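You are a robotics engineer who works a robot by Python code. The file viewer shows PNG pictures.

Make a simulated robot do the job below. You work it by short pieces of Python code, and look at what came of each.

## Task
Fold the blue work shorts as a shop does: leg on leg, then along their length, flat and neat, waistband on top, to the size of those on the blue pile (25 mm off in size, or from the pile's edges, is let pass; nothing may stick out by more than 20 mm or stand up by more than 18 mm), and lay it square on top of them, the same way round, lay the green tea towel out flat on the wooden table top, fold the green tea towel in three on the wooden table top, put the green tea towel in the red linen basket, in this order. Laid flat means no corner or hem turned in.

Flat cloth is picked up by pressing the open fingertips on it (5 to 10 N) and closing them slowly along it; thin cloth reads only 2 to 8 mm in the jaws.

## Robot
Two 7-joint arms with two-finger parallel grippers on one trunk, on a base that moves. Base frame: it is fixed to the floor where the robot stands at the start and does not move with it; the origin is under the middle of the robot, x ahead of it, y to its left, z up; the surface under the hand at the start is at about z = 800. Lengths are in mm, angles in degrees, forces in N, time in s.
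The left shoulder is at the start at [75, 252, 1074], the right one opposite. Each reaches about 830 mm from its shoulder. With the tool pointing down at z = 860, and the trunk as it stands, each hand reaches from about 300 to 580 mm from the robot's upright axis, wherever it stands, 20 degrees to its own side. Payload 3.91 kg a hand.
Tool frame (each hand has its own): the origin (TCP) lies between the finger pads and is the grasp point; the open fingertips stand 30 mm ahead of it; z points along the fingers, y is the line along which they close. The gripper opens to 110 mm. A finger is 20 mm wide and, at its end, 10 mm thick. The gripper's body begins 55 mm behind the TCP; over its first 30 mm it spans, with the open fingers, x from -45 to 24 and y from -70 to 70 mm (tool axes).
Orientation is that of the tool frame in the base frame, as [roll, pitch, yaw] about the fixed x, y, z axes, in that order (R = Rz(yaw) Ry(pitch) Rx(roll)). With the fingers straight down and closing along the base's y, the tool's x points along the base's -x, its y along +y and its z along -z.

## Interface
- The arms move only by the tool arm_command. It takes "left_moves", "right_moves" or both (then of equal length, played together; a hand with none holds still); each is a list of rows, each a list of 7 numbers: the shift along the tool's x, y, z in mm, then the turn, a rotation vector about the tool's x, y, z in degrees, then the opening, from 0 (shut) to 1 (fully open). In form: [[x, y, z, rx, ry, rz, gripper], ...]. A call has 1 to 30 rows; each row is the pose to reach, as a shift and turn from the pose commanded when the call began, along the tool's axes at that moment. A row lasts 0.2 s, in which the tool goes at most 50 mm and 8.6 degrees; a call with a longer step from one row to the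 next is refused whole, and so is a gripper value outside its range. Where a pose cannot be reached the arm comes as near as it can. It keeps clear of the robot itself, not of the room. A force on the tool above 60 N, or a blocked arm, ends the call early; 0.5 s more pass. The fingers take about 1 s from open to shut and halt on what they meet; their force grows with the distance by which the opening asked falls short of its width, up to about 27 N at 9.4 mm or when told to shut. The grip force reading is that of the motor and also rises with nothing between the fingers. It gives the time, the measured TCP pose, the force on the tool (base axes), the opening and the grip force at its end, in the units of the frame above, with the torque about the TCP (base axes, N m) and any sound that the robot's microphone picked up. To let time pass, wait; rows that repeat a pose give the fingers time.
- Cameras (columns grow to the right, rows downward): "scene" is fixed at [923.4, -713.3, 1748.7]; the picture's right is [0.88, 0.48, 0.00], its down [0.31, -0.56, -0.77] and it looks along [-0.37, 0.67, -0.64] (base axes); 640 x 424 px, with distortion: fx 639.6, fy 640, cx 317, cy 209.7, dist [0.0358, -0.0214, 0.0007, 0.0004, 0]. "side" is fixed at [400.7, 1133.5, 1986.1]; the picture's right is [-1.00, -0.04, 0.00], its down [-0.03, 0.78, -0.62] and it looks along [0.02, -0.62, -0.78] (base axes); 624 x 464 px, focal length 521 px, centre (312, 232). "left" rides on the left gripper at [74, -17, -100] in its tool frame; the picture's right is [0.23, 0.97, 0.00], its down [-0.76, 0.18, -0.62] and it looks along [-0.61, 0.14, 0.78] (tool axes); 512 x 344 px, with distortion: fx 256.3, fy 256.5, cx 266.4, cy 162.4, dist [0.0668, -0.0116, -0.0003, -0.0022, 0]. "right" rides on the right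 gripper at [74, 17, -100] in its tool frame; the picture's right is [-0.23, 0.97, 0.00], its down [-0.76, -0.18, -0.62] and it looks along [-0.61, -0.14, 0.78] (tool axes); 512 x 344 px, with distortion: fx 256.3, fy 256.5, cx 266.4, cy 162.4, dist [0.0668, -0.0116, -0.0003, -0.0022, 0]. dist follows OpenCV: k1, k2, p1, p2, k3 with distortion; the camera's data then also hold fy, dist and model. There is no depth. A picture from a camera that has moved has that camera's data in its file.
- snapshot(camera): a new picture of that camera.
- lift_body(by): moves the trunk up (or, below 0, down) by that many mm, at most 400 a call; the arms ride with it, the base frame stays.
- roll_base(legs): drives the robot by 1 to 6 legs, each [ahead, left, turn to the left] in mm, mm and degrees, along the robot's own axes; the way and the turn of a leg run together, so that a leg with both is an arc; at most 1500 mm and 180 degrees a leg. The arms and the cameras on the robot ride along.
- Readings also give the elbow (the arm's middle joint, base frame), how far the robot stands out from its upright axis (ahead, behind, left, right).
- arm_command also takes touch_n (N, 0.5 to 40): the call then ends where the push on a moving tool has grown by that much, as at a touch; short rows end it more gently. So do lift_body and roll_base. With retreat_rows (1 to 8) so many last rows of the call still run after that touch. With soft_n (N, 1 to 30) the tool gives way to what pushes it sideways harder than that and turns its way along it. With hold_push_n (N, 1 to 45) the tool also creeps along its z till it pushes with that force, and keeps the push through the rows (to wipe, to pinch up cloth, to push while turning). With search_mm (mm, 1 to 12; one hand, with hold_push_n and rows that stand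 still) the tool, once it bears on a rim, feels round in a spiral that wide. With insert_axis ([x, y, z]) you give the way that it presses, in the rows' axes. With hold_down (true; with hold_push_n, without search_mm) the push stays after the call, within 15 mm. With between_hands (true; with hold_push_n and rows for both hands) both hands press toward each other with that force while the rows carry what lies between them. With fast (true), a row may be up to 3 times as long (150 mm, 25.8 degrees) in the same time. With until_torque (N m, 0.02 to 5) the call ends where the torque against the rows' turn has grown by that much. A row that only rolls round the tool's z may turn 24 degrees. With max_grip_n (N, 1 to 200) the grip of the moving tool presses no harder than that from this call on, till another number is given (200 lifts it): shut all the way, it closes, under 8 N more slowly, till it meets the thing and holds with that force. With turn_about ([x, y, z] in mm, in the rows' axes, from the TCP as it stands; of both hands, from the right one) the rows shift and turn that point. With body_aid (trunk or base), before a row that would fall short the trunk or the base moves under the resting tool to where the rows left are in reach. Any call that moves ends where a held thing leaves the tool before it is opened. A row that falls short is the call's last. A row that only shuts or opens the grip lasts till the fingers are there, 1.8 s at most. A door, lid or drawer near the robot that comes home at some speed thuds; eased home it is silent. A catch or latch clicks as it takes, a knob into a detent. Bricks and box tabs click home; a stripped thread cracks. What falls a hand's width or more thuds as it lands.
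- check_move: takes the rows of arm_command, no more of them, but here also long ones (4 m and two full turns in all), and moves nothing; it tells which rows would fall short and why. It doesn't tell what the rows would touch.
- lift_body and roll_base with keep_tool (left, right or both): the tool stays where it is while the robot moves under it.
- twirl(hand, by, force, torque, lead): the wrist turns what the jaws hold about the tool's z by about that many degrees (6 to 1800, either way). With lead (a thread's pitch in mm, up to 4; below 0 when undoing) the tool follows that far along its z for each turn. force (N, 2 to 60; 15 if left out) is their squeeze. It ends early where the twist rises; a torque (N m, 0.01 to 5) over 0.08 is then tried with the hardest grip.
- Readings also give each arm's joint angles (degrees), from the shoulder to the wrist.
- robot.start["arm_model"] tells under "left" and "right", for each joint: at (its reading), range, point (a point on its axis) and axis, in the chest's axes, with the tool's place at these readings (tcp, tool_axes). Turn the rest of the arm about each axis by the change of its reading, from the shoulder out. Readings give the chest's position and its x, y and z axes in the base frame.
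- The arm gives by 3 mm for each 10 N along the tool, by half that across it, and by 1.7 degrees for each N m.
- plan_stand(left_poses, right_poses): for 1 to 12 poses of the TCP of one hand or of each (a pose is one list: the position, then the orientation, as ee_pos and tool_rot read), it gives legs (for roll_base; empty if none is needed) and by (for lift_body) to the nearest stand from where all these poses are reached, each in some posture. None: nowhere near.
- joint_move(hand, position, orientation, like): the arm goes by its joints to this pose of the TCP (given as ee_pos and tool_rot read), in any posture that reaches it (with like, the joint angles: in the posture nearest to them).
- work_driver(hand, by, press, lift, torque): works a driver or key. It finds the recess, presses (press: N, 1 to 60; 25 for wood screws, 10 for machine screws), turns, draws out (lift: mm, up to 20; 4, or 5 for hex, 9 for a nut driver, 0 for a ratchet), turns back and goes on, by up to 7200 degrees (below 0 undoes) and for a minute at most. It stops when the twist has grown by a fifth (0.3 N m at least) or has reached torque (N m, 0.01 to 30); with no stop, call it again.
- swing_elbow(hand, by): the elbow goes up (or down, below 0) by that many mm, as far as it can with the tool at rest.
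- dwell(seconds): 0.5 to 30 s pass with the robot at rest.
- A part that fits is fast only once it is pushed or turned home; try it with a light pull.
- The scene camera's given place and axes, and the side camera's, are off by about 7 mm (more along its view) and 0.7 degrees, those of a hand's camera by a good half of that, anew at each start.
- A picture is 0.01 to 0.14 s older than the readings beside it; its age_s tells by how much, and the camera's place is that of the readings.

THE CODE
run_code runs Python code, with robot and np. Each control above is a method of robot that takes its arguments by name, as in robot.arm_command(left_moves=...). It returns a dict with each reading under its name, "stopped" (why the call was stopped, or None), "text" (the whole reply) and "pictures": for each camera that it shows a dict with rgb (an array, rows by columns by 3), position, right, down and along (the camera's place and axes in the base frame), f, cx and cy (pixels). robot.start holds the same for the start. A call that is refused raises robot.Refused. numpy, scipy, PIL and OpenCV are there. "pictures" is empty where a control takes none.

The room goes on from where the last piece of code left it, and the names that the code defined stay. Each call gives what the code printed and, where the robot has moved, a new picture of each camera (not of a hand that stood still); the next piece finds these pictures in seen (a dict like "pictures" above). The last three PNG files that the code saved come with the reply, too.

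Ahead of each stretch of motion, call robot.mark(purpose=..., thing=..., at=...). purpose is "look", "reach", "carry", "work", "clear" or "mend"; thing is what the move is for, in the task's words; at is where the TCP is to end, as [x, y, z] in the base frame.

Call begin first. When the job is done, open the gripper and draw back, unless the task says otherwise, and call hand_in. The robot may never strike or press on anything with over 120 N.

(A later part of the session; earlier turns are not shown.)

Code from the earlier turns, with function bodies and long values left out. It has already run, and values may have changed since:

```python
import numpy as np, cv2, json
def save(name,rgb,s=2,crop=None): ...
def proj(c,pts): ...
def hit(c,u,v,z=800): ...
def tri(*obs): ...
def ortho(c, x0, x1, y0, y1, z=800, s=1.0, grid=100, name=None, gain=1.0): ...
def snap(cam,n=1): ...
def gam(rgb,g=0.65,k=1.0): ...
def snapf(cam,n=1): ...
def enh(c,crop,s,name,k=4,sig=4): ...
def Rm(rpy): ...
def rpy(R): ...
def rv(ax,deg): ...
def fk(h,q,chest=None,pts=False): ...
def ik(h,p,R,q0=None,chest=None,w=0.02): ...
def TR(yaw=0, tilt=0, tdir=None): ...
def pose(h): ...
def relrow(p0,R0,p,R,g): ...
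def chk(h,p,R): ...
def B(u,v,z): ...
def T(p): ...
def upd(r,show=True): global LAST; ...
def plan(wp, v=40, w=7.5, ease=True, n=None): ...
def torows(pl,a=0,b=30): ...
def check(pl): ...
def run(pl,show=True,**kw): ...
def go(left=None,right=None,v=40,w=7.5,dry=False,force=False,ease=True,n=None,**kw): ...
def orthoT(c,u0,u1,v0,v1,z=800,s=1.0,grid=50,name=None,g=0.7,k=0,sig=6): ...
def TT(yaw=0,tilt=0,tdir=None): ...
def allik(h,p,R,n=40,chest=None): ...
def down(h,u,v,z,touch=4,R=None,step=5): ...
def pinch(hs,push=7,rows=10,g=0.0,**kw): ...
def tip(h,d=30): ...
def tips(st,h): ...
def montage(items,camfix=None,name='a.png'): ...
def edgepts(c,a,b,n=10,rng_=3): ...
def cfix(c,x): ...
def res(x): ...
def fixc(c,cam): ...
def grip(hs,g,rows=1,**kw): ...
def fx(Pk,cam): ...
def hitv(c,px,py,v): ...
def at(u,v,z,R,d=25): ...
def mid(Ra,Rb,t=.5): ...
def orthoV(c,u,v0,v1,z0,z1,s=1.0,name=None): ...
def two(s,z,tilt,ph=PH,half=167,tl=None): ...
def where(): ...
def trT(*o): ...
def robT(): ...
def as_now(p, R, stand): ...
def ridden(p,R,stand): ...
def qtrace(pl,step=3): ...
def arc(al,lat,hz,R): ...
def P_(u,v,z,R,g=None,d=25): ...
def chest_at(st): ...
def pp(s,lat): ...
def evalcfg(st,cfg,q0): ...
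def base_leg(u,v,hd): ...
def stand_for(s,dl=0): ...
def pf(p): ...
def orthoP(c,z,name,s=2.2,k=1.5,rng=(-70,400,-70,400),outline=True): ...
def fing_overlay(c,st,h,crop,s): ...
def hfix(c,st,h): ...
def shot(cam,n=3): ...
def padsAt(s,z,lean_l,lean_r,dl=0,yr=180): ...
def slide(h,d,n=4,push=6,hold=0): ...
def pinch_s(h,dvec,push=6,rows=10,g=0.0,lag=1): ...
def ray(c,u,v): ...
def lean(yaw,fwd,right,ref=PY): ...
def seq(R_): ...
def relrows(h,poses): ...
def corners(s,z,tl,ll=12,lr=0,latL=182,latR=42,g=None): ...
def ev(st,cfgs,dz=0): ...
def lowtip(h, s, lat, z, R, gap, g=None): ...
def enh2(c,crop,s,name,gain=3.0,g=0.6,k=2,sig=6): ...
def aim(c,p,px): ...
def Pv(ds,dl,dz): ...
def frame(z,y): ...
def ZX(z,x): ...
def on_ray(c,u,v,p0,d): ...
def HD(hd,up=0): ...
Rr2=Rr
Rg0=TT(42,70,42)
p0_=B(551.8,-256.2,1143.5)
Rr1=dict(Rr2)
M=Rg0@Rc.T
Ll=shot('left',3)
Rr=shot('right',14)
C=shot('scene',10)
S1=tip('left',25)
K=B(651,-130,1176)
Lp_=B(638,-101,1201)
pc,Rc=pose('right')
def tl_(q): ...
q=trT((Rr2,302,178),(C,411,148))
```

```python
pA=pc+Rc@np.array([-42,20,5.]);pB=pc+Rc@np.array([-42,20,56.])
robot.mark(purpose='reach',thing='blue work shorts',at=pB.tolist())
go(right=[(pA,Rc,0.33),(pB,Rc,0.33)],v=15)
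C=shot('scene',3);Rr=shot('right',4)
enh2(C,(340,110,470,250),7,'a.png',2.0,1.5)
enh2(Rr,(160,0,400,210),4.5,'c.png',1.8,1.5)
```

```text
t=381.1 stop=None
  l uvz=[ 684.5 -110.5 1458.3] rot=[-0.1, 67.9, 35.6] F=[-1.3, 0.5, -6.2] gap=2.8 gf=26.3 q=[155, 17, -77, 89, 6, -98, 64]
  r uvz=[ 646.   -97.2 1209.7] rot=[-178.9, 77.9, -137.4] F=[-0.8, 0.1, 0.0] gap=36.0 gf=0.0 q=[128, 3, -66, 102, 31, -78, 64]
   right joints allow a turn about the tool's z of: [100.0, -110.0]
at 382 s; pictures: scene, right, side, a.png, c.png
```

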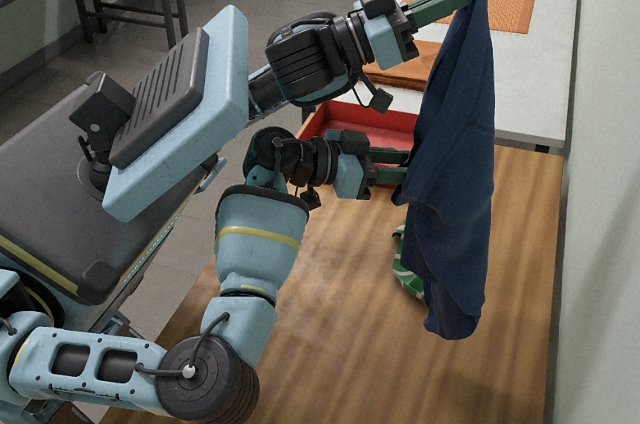

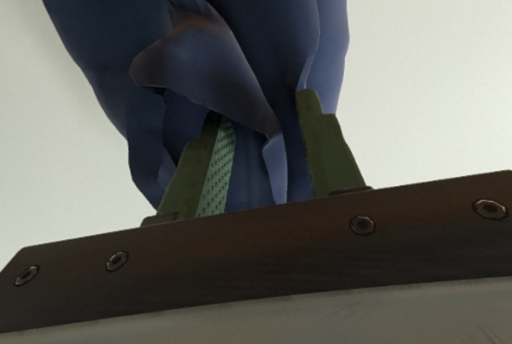

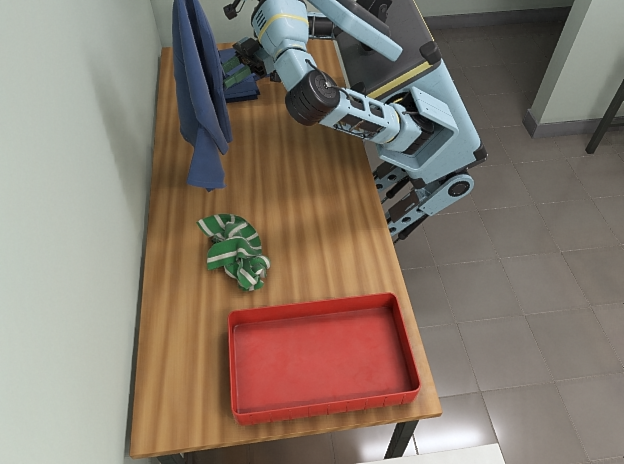

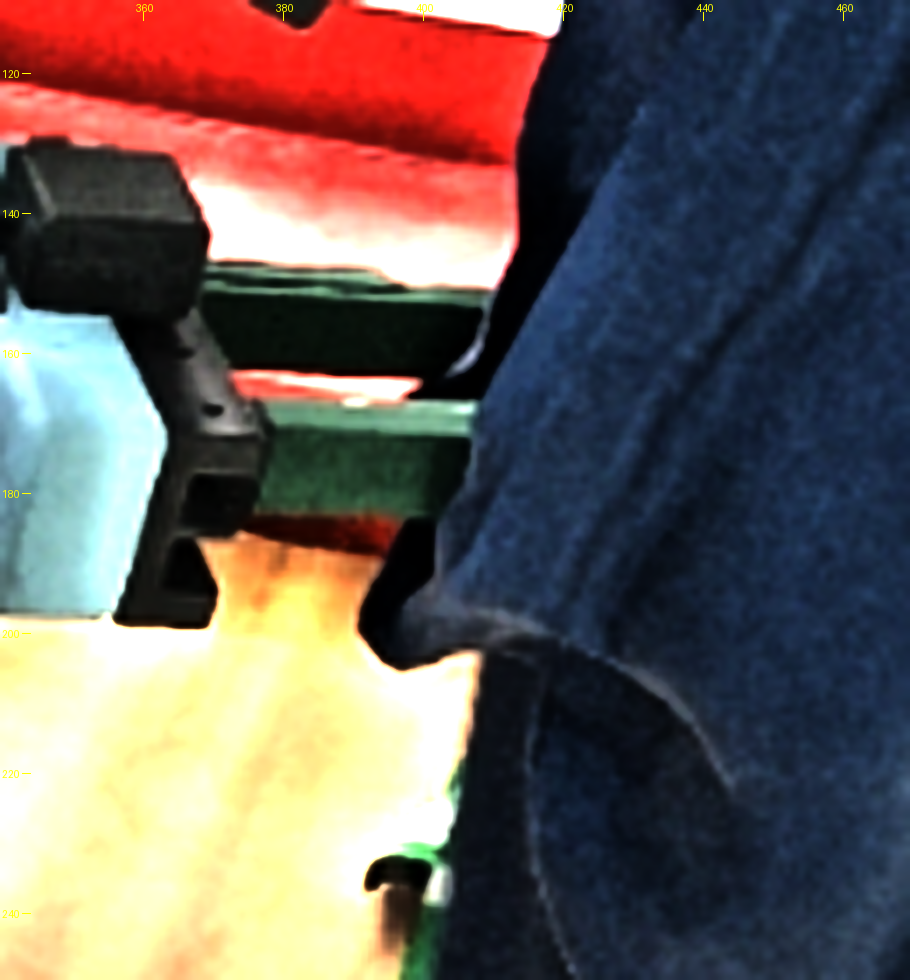

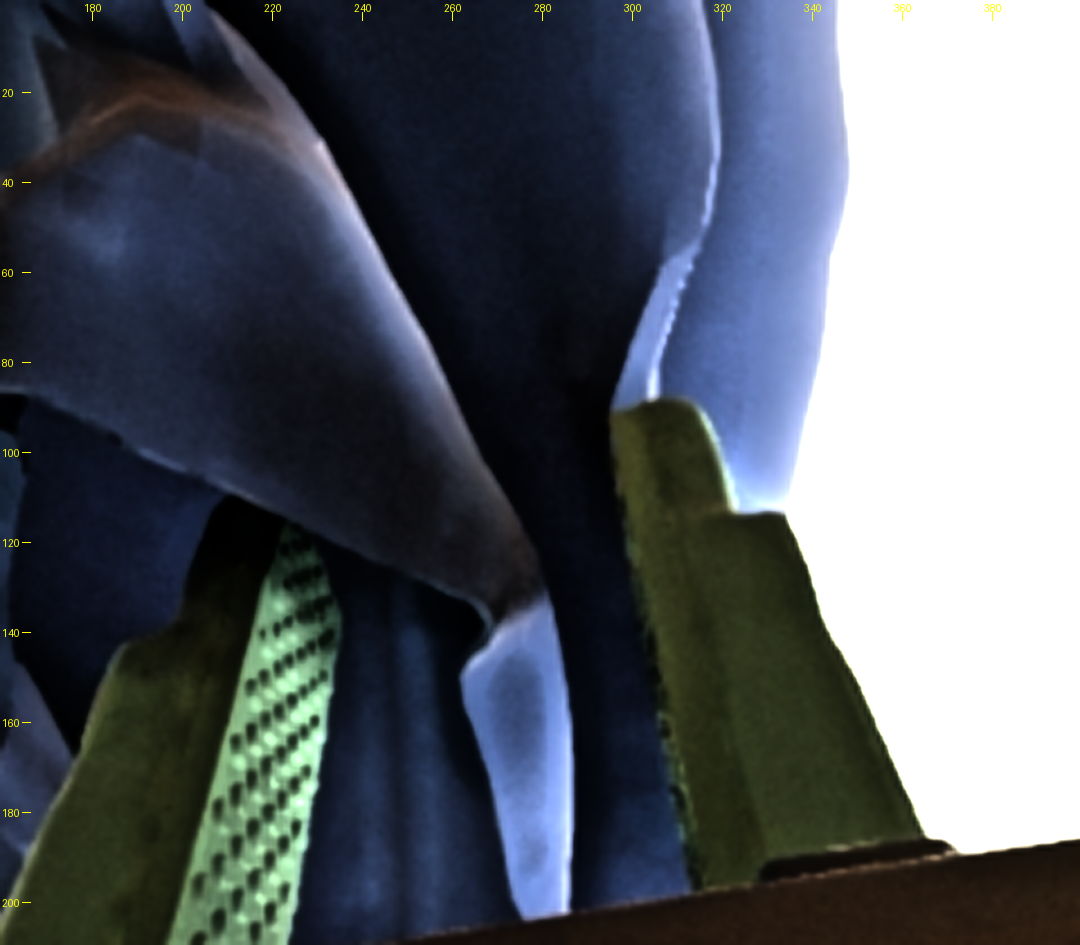

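```python
pc,Rc=pose('right')
pA=pc+Rc@np.array([8,9,0.]);pB=pc+Rc@np.array([48,9,2.])
robot.mark(purpose='work',thing='blue work shorts',at=pB.tolist())
go(right=[(pA,Rc,0.30),(pB,Rc,0.28)],v=10)
C=shot('scene',3);Rr=shot('right',4)
enh2(C,(340,130,470,270),7,'a.png',2.0,1.5)
enh2(Rr,(140,0,380,210),4.5,'c.png',1.8,1.5)
print(np.linalg.norm(tip('left',25)-tip('right',10)))
```

```text
t=383.6 stop=None
  l uvz=[ 684.4 -110.4 1458. ] rot=[-0.1, 67.9, 35.6] F=[-1.4, -0.2, -6.9] gap=2.8 gf=27.4 q=[154, 17, -77, 89, 6, -98, 64]
  r uvz=[ 634.5  -93.8 1162.2] rot=[-178.9, 78.1, -137.4] F=[-0.9, 0.4, 1.1] gap=29.8 gf=0.0 q=[123, 4, -70, 108, 25, -79, 68]
   right joints allow a turn about the tool's z of: [110.0, -140.0]
313.7566947721249
at 385 s; pictures: scene, right, side, a.png, c.png
```

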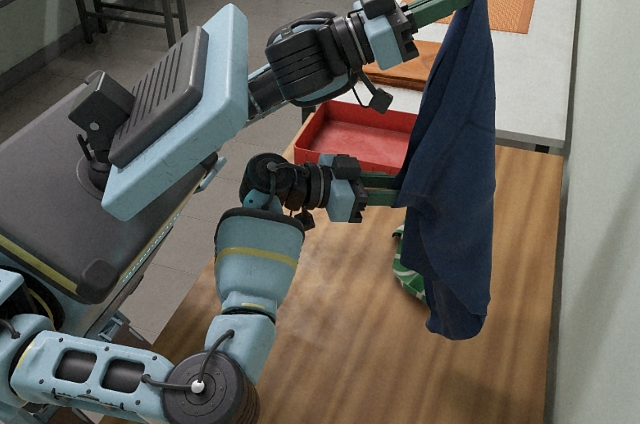

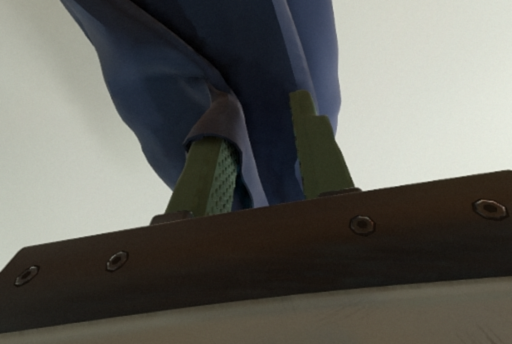

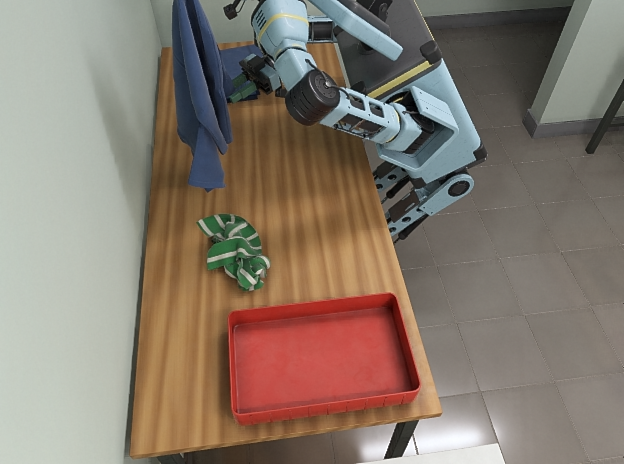

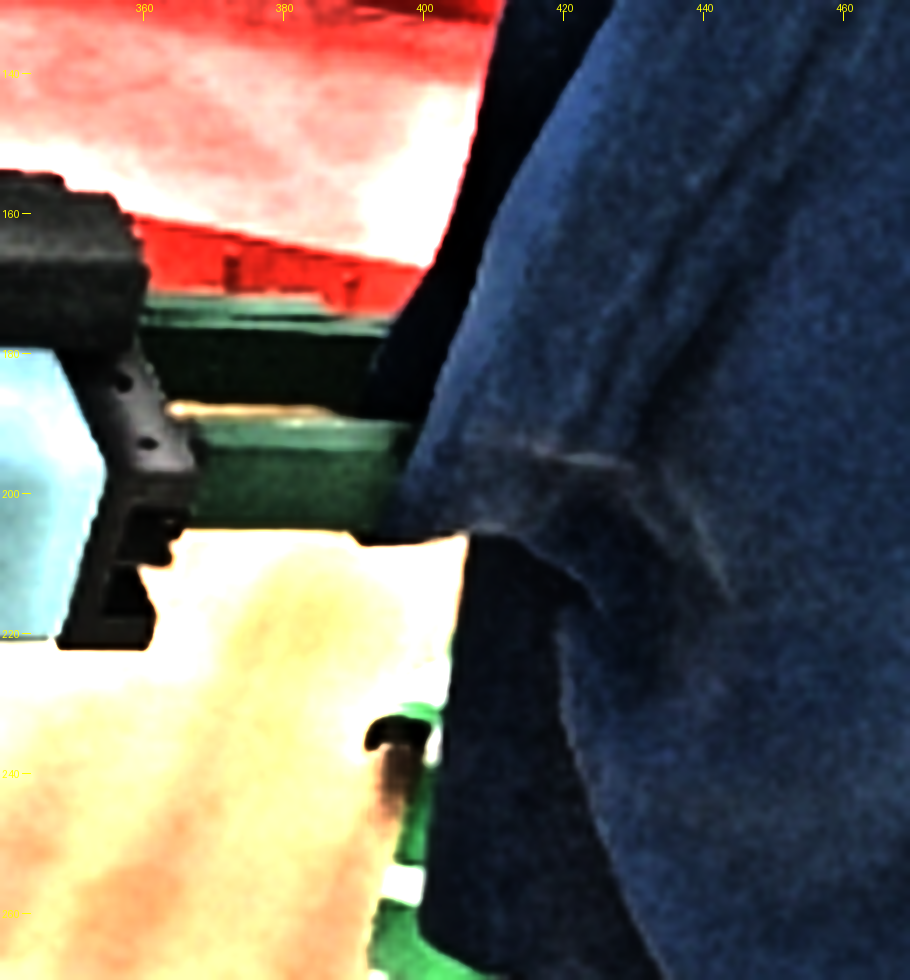

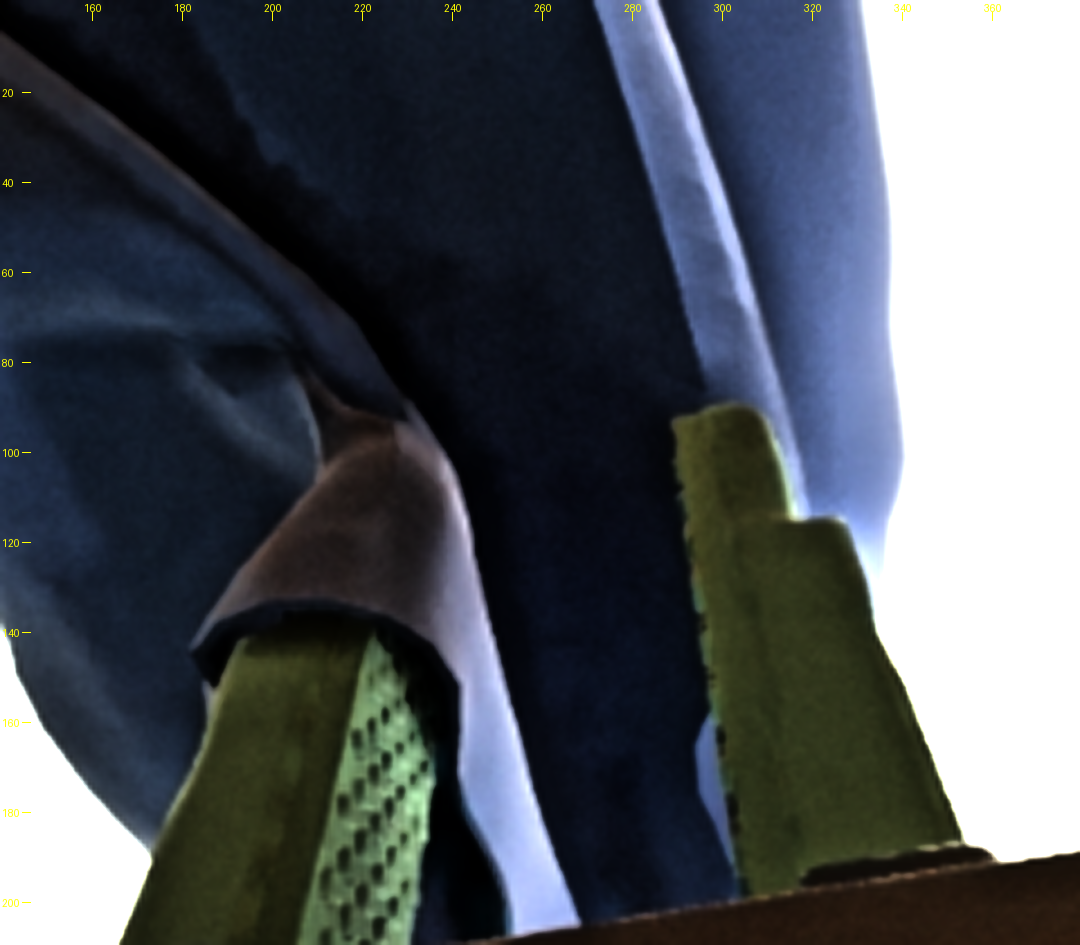

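```python
pc,Rc=pose('right')
pB=pc+Rc@np.array([9,-3,5.])
go(right=[(pB,Rc,0.22)],n=4,touch_n=2.5)
Rr=shot('right',3);enh2(Rr,(140,0,380,210),4,'a.png',1.8,1.5)
```

```text
t=387.2 stop=stopped in row 4 (right hand): the force on the tool changed by as much as was asked; the commanded pose now lies on the row's line, as far along as the tool got
  l uvz=[ 684.3 -110.8 1457.2] rot=[0.0, 68.0, 35.7] F=[-1.6, 0.4, -8.5] gap=2.8 gf=26.4 q=[154, 17, -77, 89, 6, -98, 64]
  r uvz=[ 637.5  -95.8 1155.8] rot=[-178.4, 78.1, -136.9] F=[-0.6, -0.1, 2.4] gap=25.1 gf=0.2 q=[122, 4, -70, 108, 24, -78, 68]
   right joints allow a turn about the tool's z of: [110.0, -150.0] | stopped in row 4 (right hand): the force on the tool changed by as much as was asked; the commanded pose now lies on the row's line, as far along as the tool got
at 388 s; pictures: scene, right, side, a.png
```

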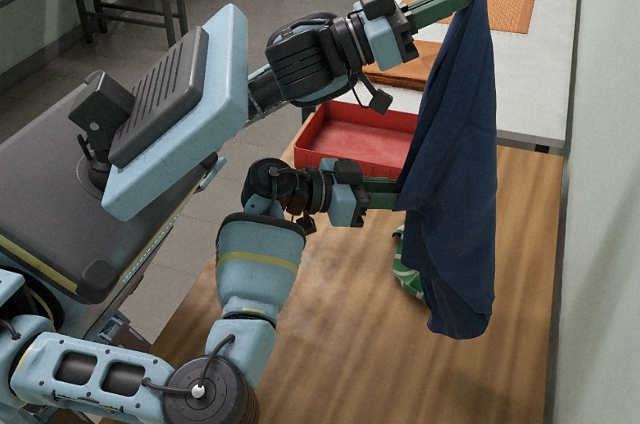

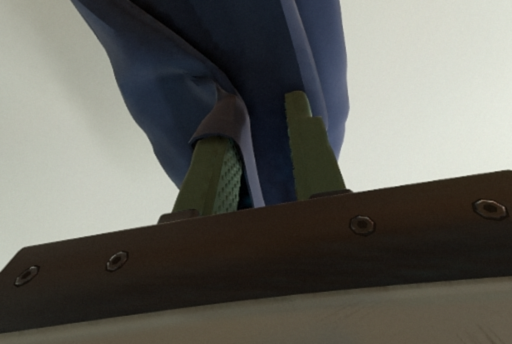

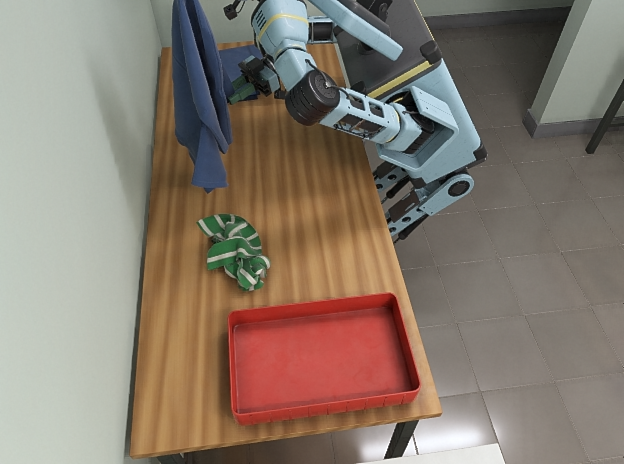

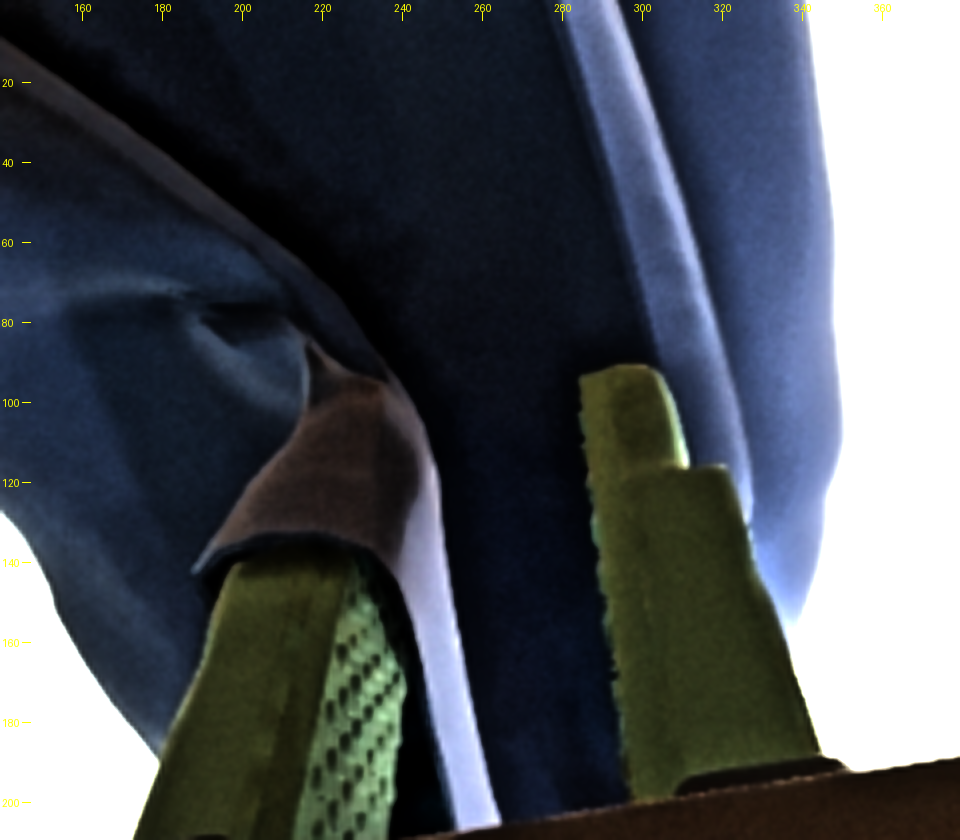

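```python
grip('right',0,rows=1)
print(np.linalg.norm(tip('left',25)-tip('right',15)))
Rr=shot('right',3);enh2(Rr,(140,0,380,210),4,'a.png',1.8,1.5)
```

```text
t=390.4 stop=None
  l uvz=[ 684.2 -110.9 1456.8] rot=[0.1, 68.0, 35.8] F=[-1.9, 0.4, -9.6] gap=2.8 gf=26.0 q=[154, 17, -77, 89, 6, -98, 64]
  r uvz=[ 637.5  -94.8 1155.6] rot=[-178.2, 78.2, -136.7] F=[-0.5, -0.1, 3.4] gap=2.2 gf=27.0 q=[122, 4, -71, 108, 24, -78, 68]
   right joints allow a turn about the tool's z of: [110.0, -150.0]
318.71115628469164
at 391 s; pictures: scene, right, side, a.png
```

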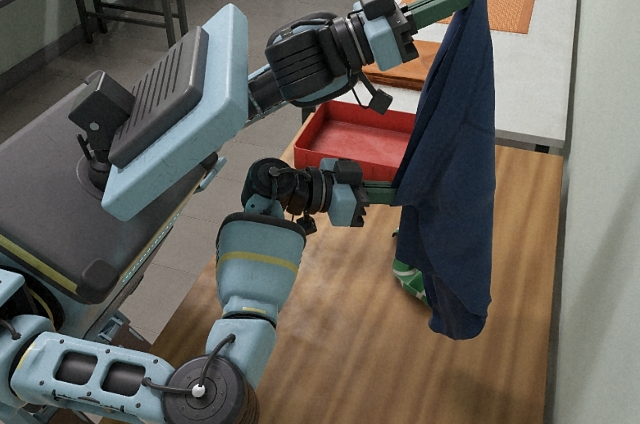

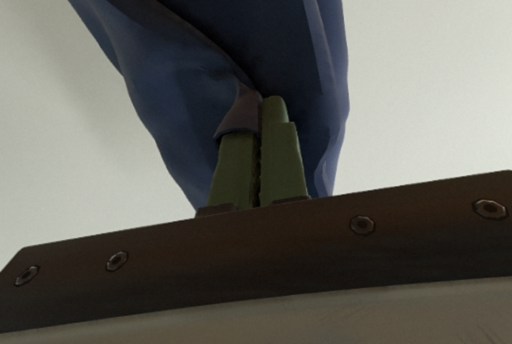

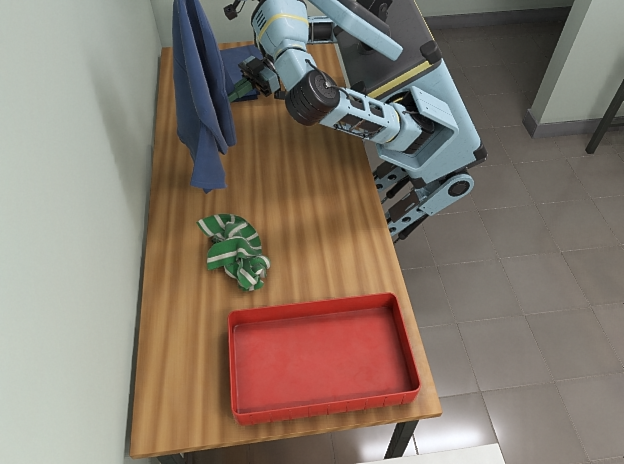

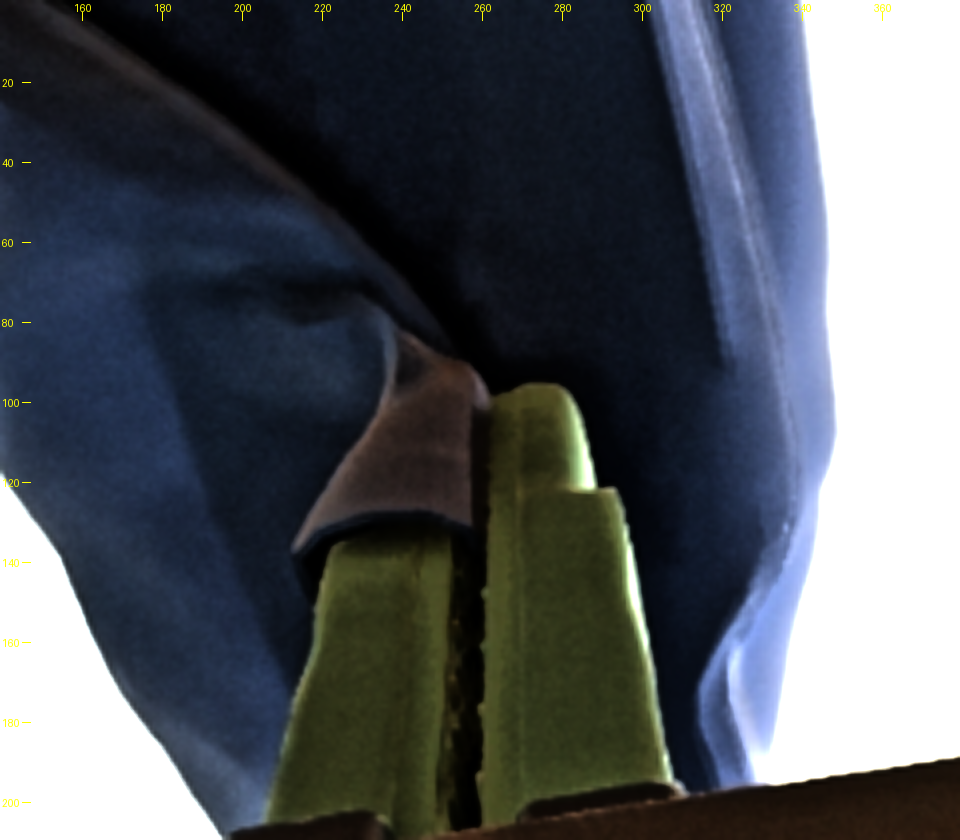

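```python
def dist(pl,d=25): return [round(np.linalg.norm(a[0]+a[1][:,2]*d-b[0]-b[1][:,2]*d)) for a,b in zip(pl['left'],pl['right'])]
print(np.linalg.norm(tip('left',25)-tip('right',25)),T(tip('left',25)),T(tip('right',25)))
def hold2(u,v,z,ph,half,zl,xl,tr):
    M=rv([0,0,1],ph);nn=M@np.array([0,1.,0])
    Rl=ZX(M@np.array(zl,float),M@np.array(xl,float));Rr_=TT(90+ph,tr,ph)
    return P_(u+nn[0]*half,v+nn[1]*half,z,Rl),P_(u-nn[0]*half,v-nn[1]*half,z,Rr_)
e1=hold2(720,-250,1365,6,158,(0.62,-0.78,0),(0,0,-1),62)
c=np.array([712.,-175.,1335.]);dv=np.array([0.08,0.70,0.71]);dv/=np.linalg.norm(dv)
m=(P_(*(c+dv*156),mid(pose('left')[1],e1[0][1])),P_(*(c-dv*156),mid(pose('right')[1],e1[1][1])))
pl=go(left=[m[0],e1[0]],right=[m[1],e1[1]],v=22,w=5,dry=True);print(dist(pl));qtrace(pl,6)
e2=hold2(855,-240,1325,5,160,(0.72,-0.69,0),(0,0,-1),80)
e3=hold2(615,-258,1058,5,160,(0.45,-0.78,-0.45),(0.35,0,-0.93),55)
pl=go(left=[m[0],e1[0],e2[0]],right=[m[1],e1[1],e2[1]],v=45,w=8,dry=True);qtrace(pl,100)
pl=go(left=[m[0],e1[0],e2[0],e3[0]],right=[m[1],e1[1],e2[1],e3[1]],v=48,w=8.4,dry=True);qtrace(pl,100)
```

```text
319.662393630255 [ 705.03709169 -100.70735514 1466.16515057] [ 658.35365624  -81.89303368 1150.49012137]
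rows 21 CHECK: every row is in reach
[318, 316, 313, 311, 309, 309, 309, 309, 310, 311, 312, 312, 310, 309, 307, 306, 306, 307, 311, 314, 316]
l 0 [154.  18. -77.  90.   7. -97.  64.] 0.0 0.0 elb [ 463.   92. 1261.]
l 6 [150.  31. -68.  98.  22. -79.  59.] 0.0 0.0 elb [ 451.  165. 1232.]
l 12 [145.  40. -61.  99.  47. -59.  47.] 0.0 0.0 elb [ 434.  213. 1202.]
l 18 [137.  47. -56.  99.  80. -46.  23.] 0.0 0.0 elb [ 426.  243. 1160.]
l 20 [135.  47. -55.  99.  86. -45.  18.] 0.0 0.0 elb [ 427.  245. 1152.]
r 0 [123.   5. -70. 108.  25. -78.  67.] 0.0 0.0 elb [ 526. -487. 1097.]
r 6 [132.  23. -68. 113.  47. -77.  40.] 0.0 0.0 elb [ 503. -589. 1146.]
r 12 [142.  33. -68. 105.  65. -80.   2.] 0.0 0.0 elb [ 464. -643. 1195.]
r 18 [155.  31. -70.  85.  71. -86. -39.] 0.0 0.0 elb [ 436. -635. 1252.]
r 20 [157.  30. -71.  80.  71. -87. -47.] 0.0 0.0 elb [ 432. -629. 1263.]
rows 16 CHECK: every row is in reach
l 0 [154.  19. -76.  91.   8. -96.  64.] 0.0 0.0 elb [ 463.   97. 1260.]
l 15 [130.  36. -58.  76.  84. -38.   4.] 0.0 0.0 elb [ 471.  193. 1138.]
r 0 [123.   6. -70. 109.  26. -78.  65.] 0.0 0.0 elb [ 526. -494. 1100.]
r 15 [144.  27. -75.  73.  47. -60. -42.] 0.0 0.0 elb [ 475. -611. 1207.]
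rows 23 CHECK: every row is in reach
l 0 [154.  19. -76.  91.   8. -96.  64.] 0.0 0.0 elb [ 462.   97. 1259.]
l 22 [110.  68. -61. 133.  85. -44.  -7.] 0.0 0.0 elb [ 345.  315. 1063.]
r 0 [123.   6. -70. 109.  27. -78.  65.] 0.0 0.0 elb [ 526. -495. 1101.]
r 22 [133.  53. -79. 138.  56. -88. -11.] 0.0 0.0 elb [ 411. -734. 1130.]
at 392 s; pictures: scene, side
```

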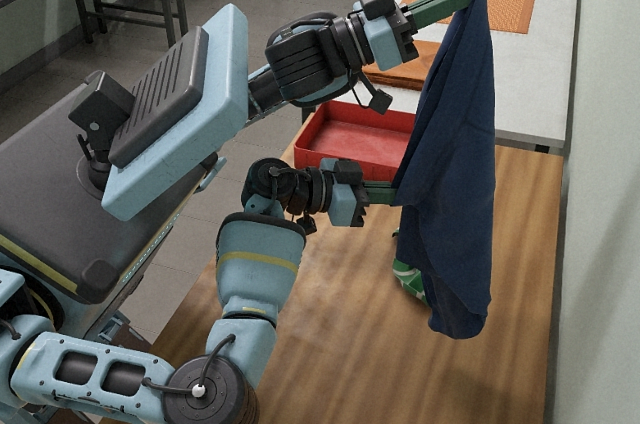

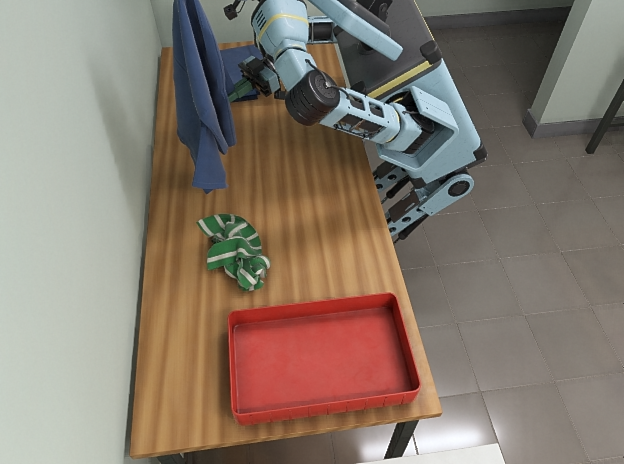

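```python
c=np.array([712.,-178.,1355.])
m=(P_(*(c+dv*156),mid(pose('left')[1],e1[0][1])),P_(*(c-dv*156),mid(pose('right')[1],e1[1][1])))
e1=hold2(735,-250,1375,6,159,(0.62,-0.78,0),(0,0,-1),62)
robot.mark(purpose='work',thing='blue work shorts',at=e1[1][0].tolist())
go(left=[m[0],e1[0]],right=[m[1],e1[1]],v=22,w=5)
upd(robot.dwell(seconds=1))
S=shot('side',1);C=shot('scene',1);Rr=shot('right',2);Ll=shot('left',2)
enh2(C,(380,0,640,424),2.4,'a.png',1.8,1.2)
enh2(S,(130,0,290,180),5,'b.png',1.5,1.2)
```

```text
t=396.6 stop=None
  l uvz=[ 701.   -74.  1376.3] rot=[24.1, 89.7, -11.7] F=[-0.2, -0.6, -5.0] gap=2.8 gf=26.8 q=[134, 44, -53, 94, 87, -46, 15]
  r uvz=[ 732.  -410.9 1384.7] rot=[-118.4, 0.1, -74.3] F=[-0.5, 0.2, -0.9] gap=2.2 gf=27.7 q=[156, 27, -69, 74, 69, -87, -51]
   left joints allow a turn about the tool's z of: [180.0, -160.0] | right joints allow a turn about the tool's z of: [260.0, -120.0]
t=397.7 stop=None
  l uvz=[ 700.9  -74.1 1376.4] rot=[28.0, 89.7, -7.7] F=[-0.1, -0.5, -5.0] gap=2.8 gf=27.4 q=[134, 44, -53, 94, 87, -46, 15]
  r uvz=[ 731.9 -411.  1384.9] rot=[-118.3, 0.2, -74.3] F=[-0.4, 0.3, -0.6] gap=2.2 gf=27.3 q=[156, 28, -69, 74, 69, -87, -51]
at 399 s; pictures: scene, right, left, side, a.png, b.png
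```

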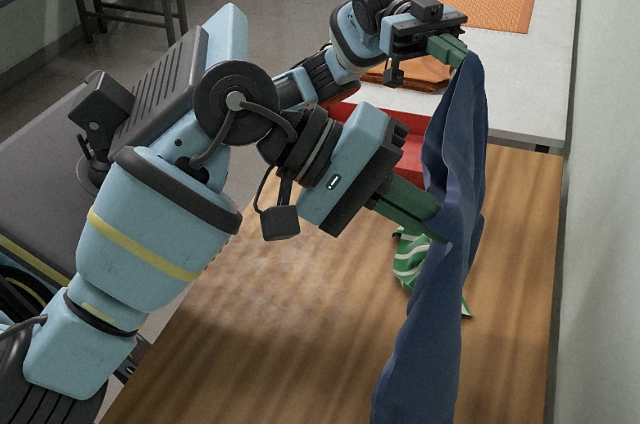

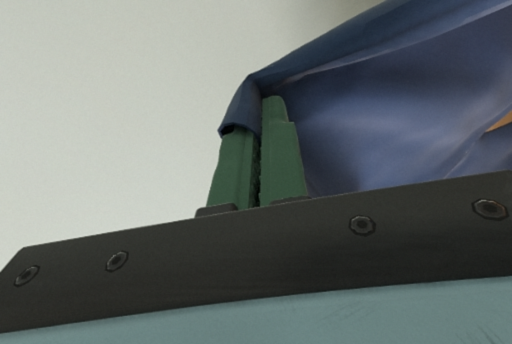

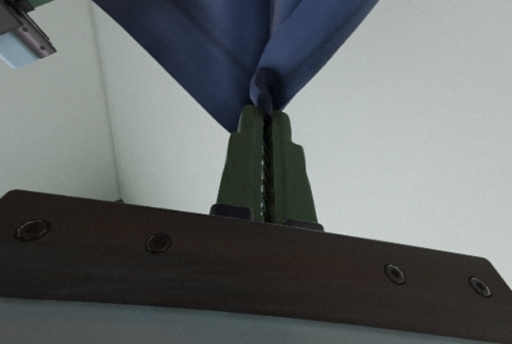

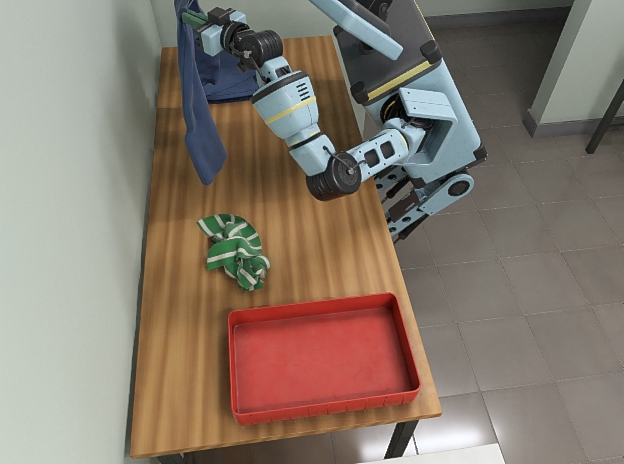

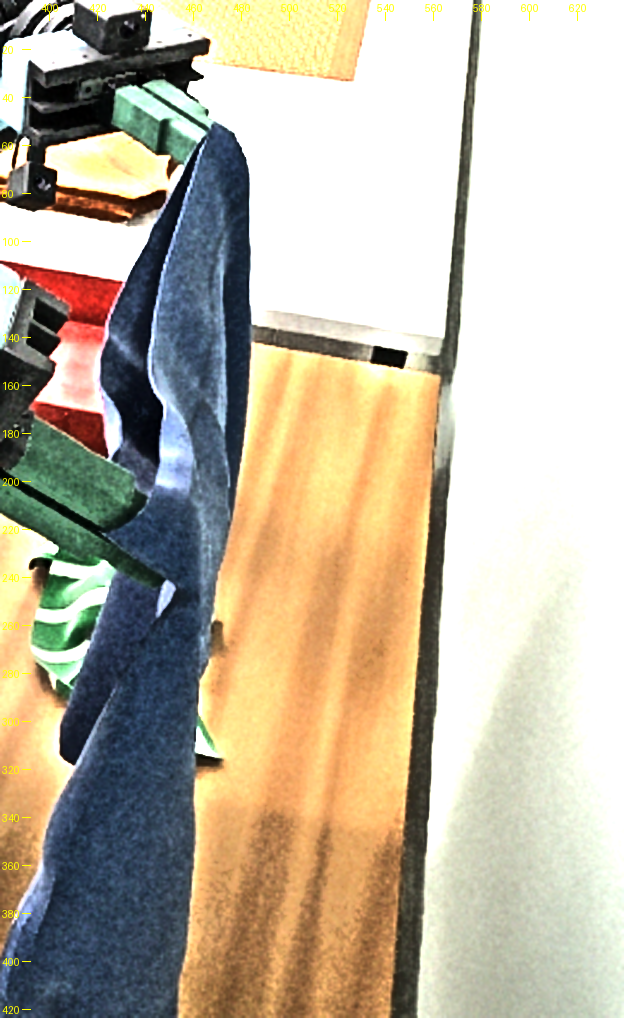

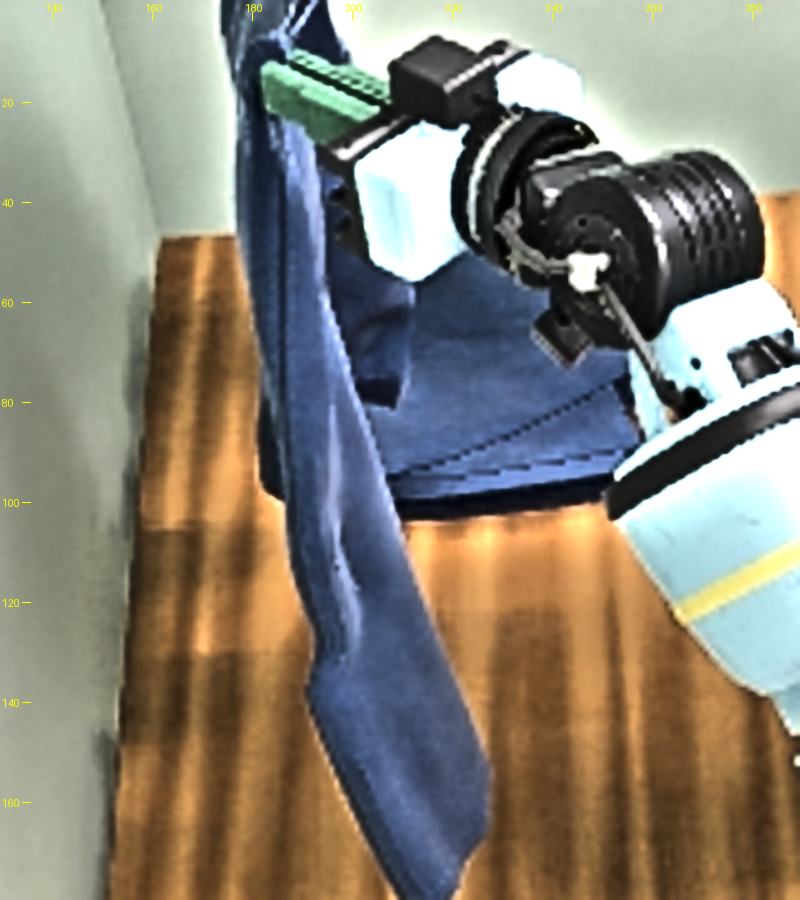

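```python
e2=hold2(850,-245,1330,5,167,(0.62,-0.78,0),(0,0,-1),74)
robot.mark(purpose='work',thing='blue work shorts',at=e2[1][0].tolist())
go(left=[e2[0]],right=[e2[1]],v=12,w=3)
upd(robot.dwell(seconds=1))
S=shot('side',1);C=shot('scene',1);Rr=shot('right',2);Ll=shot('left',2)
enh2(C,(420,0,640,424),2.4,'a.png',1.8,1.0)
enh2(S,(100,0,260,210),4.5,'b.png',1.5,1.0)
```

```text
t=402.0 stop=None
  l uvz=[ 818.1  -61.4 1329. ] rot=[132.1, 89.8, 95.3] F=[0.1, -2.8, -5.1] gap=2.8 gf=26.8 q=[128, 34, -52, 70, 98, -43, -13]
  r uvz=[ 840.5 -412.2 1337.2] rot=[-106.3, 0.2, -74.8] F=[-1.6, 2.1, -0.8] gap=2.2 gf=27.0 q=[146, 26, -73, 68, 55, -65, -50]
   left joints allow a turn about the tool's z of: [160.0, -190.0] | right joints allow a turn about the tool's z of: [270.0, -130.0]
t=403.1 stop=None
  l uvz=[ 818.2  -61.5 1328.8] rot=[136.7, 89.8, 100.0] F=[0.2, -3.2, -5.2] gap=2.8 gf=27.5 q=[128, 34, -52, 71, 98, -43, -13]
  r uvz=[ 840.4 -412.7 1336.3] rot=[-106.3, 0.2, -74.9] F=[-1.5, 2.4, -0.9] gap=2.2 gf=27.0 q=[146, 26, -73, 68, 55, -65, -50]
at 404 s; pictures: scene, right, left, side, a.png, b.png
```

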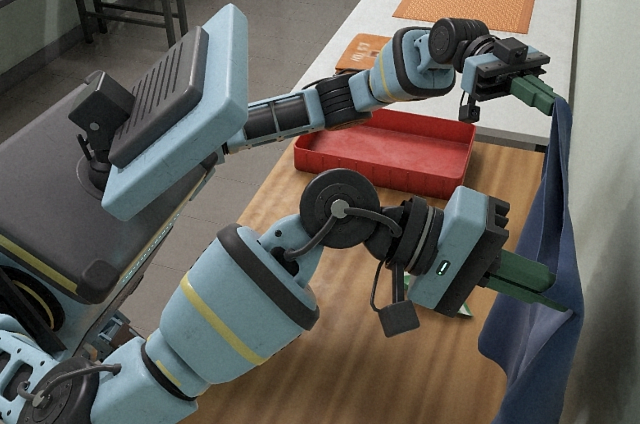

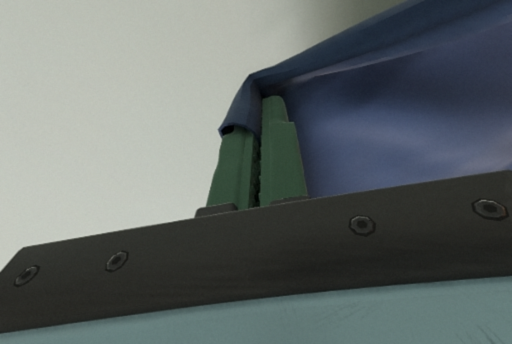

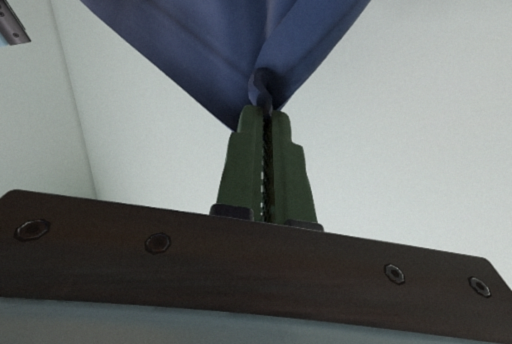

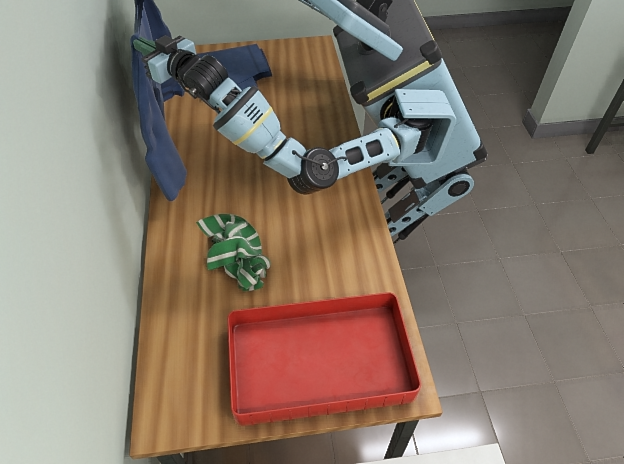

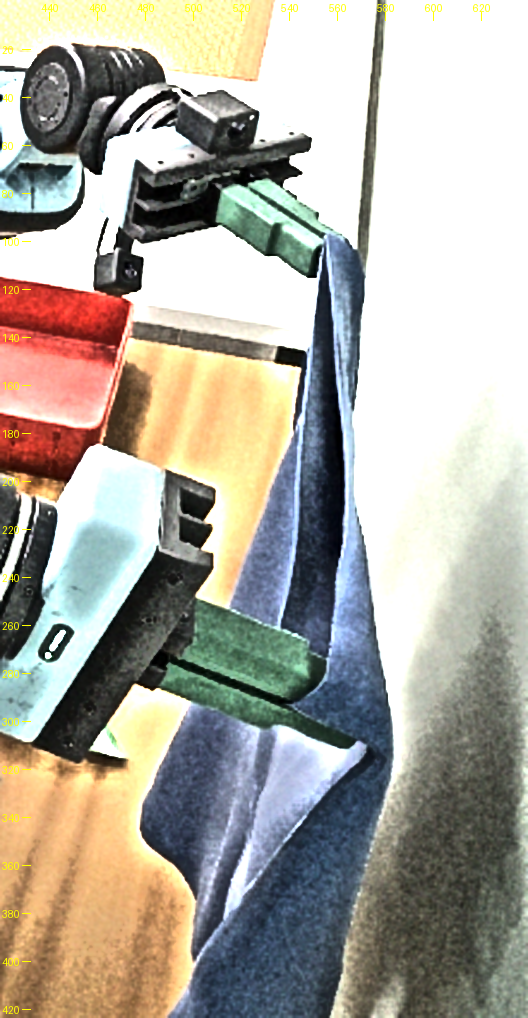

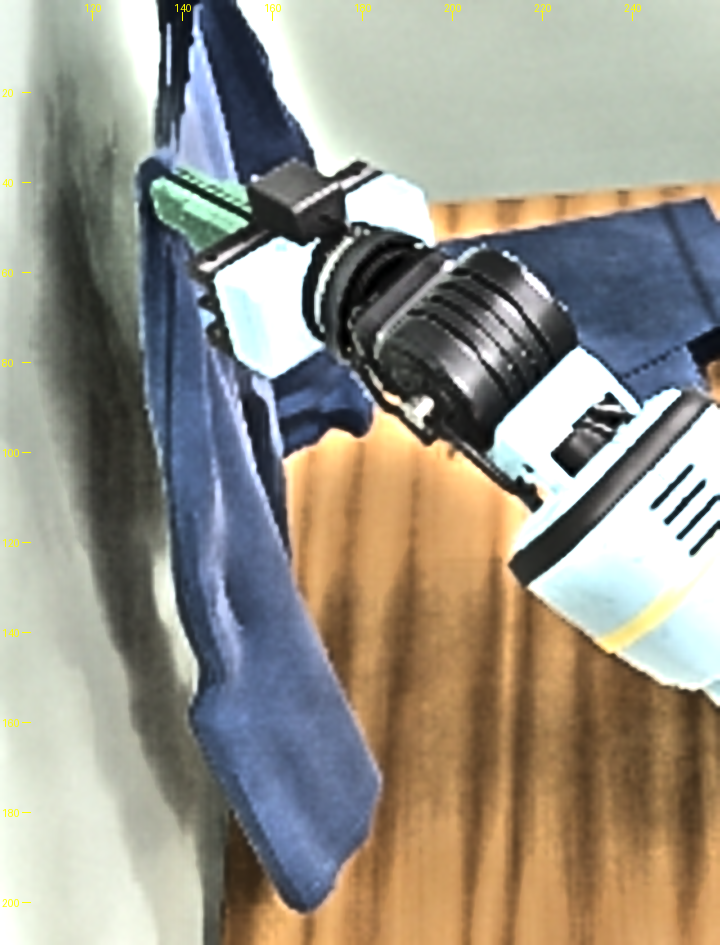

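```python
e2b=hold2(800,-248,1268,5,166,(0.58,-0.8,-0.1),(0,0,-1),62)
e3=hold2(615,-262,1060,5,166,(0.42,-0.8,-0.42),(0.35,0,-0.93),48)
pl=go(left=[e2b[0],e3[0]],right=[e2b[1],e3[1]],v=20,w=5,dry=True);print(dist(pl));qtrace(pl,6)
robot.mark(purpose='work',thing='blue work shorts',at=e3[1][0].tolist())
go(left=[e2b[0],e3[0]],right=[e2b[1],e3[1]],v=20,w=5)
S=shot('side',3);C=shot('scene',3);Rr=shot('right',2);Ll=shot('left',2)
enh2(C,(300,200,600,424),3.4,'a.png',1.8,1.0)
enh2(S,(130,50,300,230),5.5,'b.png',1.5,1.0)
```

```text
rows 19 CHECK: every row is in reach
[332, 332, 332, 332, 332, 332, 332, 332, 332, 332, 332, 332, 332, 332, 332, 332, 332, 332, 332]
l 0 [128.  35. -52.  72.  97. -43. -12.] 0.0 0.0 elb [ 475.  189. 1128.]
l 6 [120.  49. -54.  97.  96. -43.  -6.] 0.0 0.0 elb [ 432.  251. 1089.]
l 12 [112.  60. -56. 117.  95. -43. -10.] 0.0 0.0 elb [ 380.  294. 1066.]
l 18 [107.  68. -59. 132.  90. -42. -12.] 0.0 0.0 elb [ 339.  317. 1058.]
r 0 [146.  26. -73.  70.  55. -66. -49.] 0.0 0.0 elb [ 473. -608. 1215.]
r 6 [143.  36. -73.  93.  62. -81. -39.] 0.0 0.0 elb [ 455. -660. 1190.]
r 12 [138.  46. -74. 116.  64. -86. -27.] 0.0 0.0 elb [ 431. -707. 1157.]
r 18 [133.  53. -76. 134.  65. -89. -16.] 0.0 0.0 elb [ 410. -735. 1131.]
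t=411.7 stop=None
  l uvz=[ 586.   -76.3 1072. ] rot=[141.9, 57.5, 89.1] F=[0.0, -0.7, -3.3] gap=2.8 gf=27.1 q=[106, 68, -57, 132, 91, -43, -13]
  r uvz=[ 611.8 -430.1 1075.7] rot=[-131.9, -0.2, -75.6] F=[-0.6, 0.2, -0.4] gap=2.2 gf=26.9 q=[133, 53, -76, 134, 64, -90, -16]
   left joints allow a turn about the tool's z of: [160.0, -180.0] | right joints allow a turn about the tool's z of: [200.0, -160.0]
at 413 s; pictures: scene, right, left, side, a.png, b.png
```

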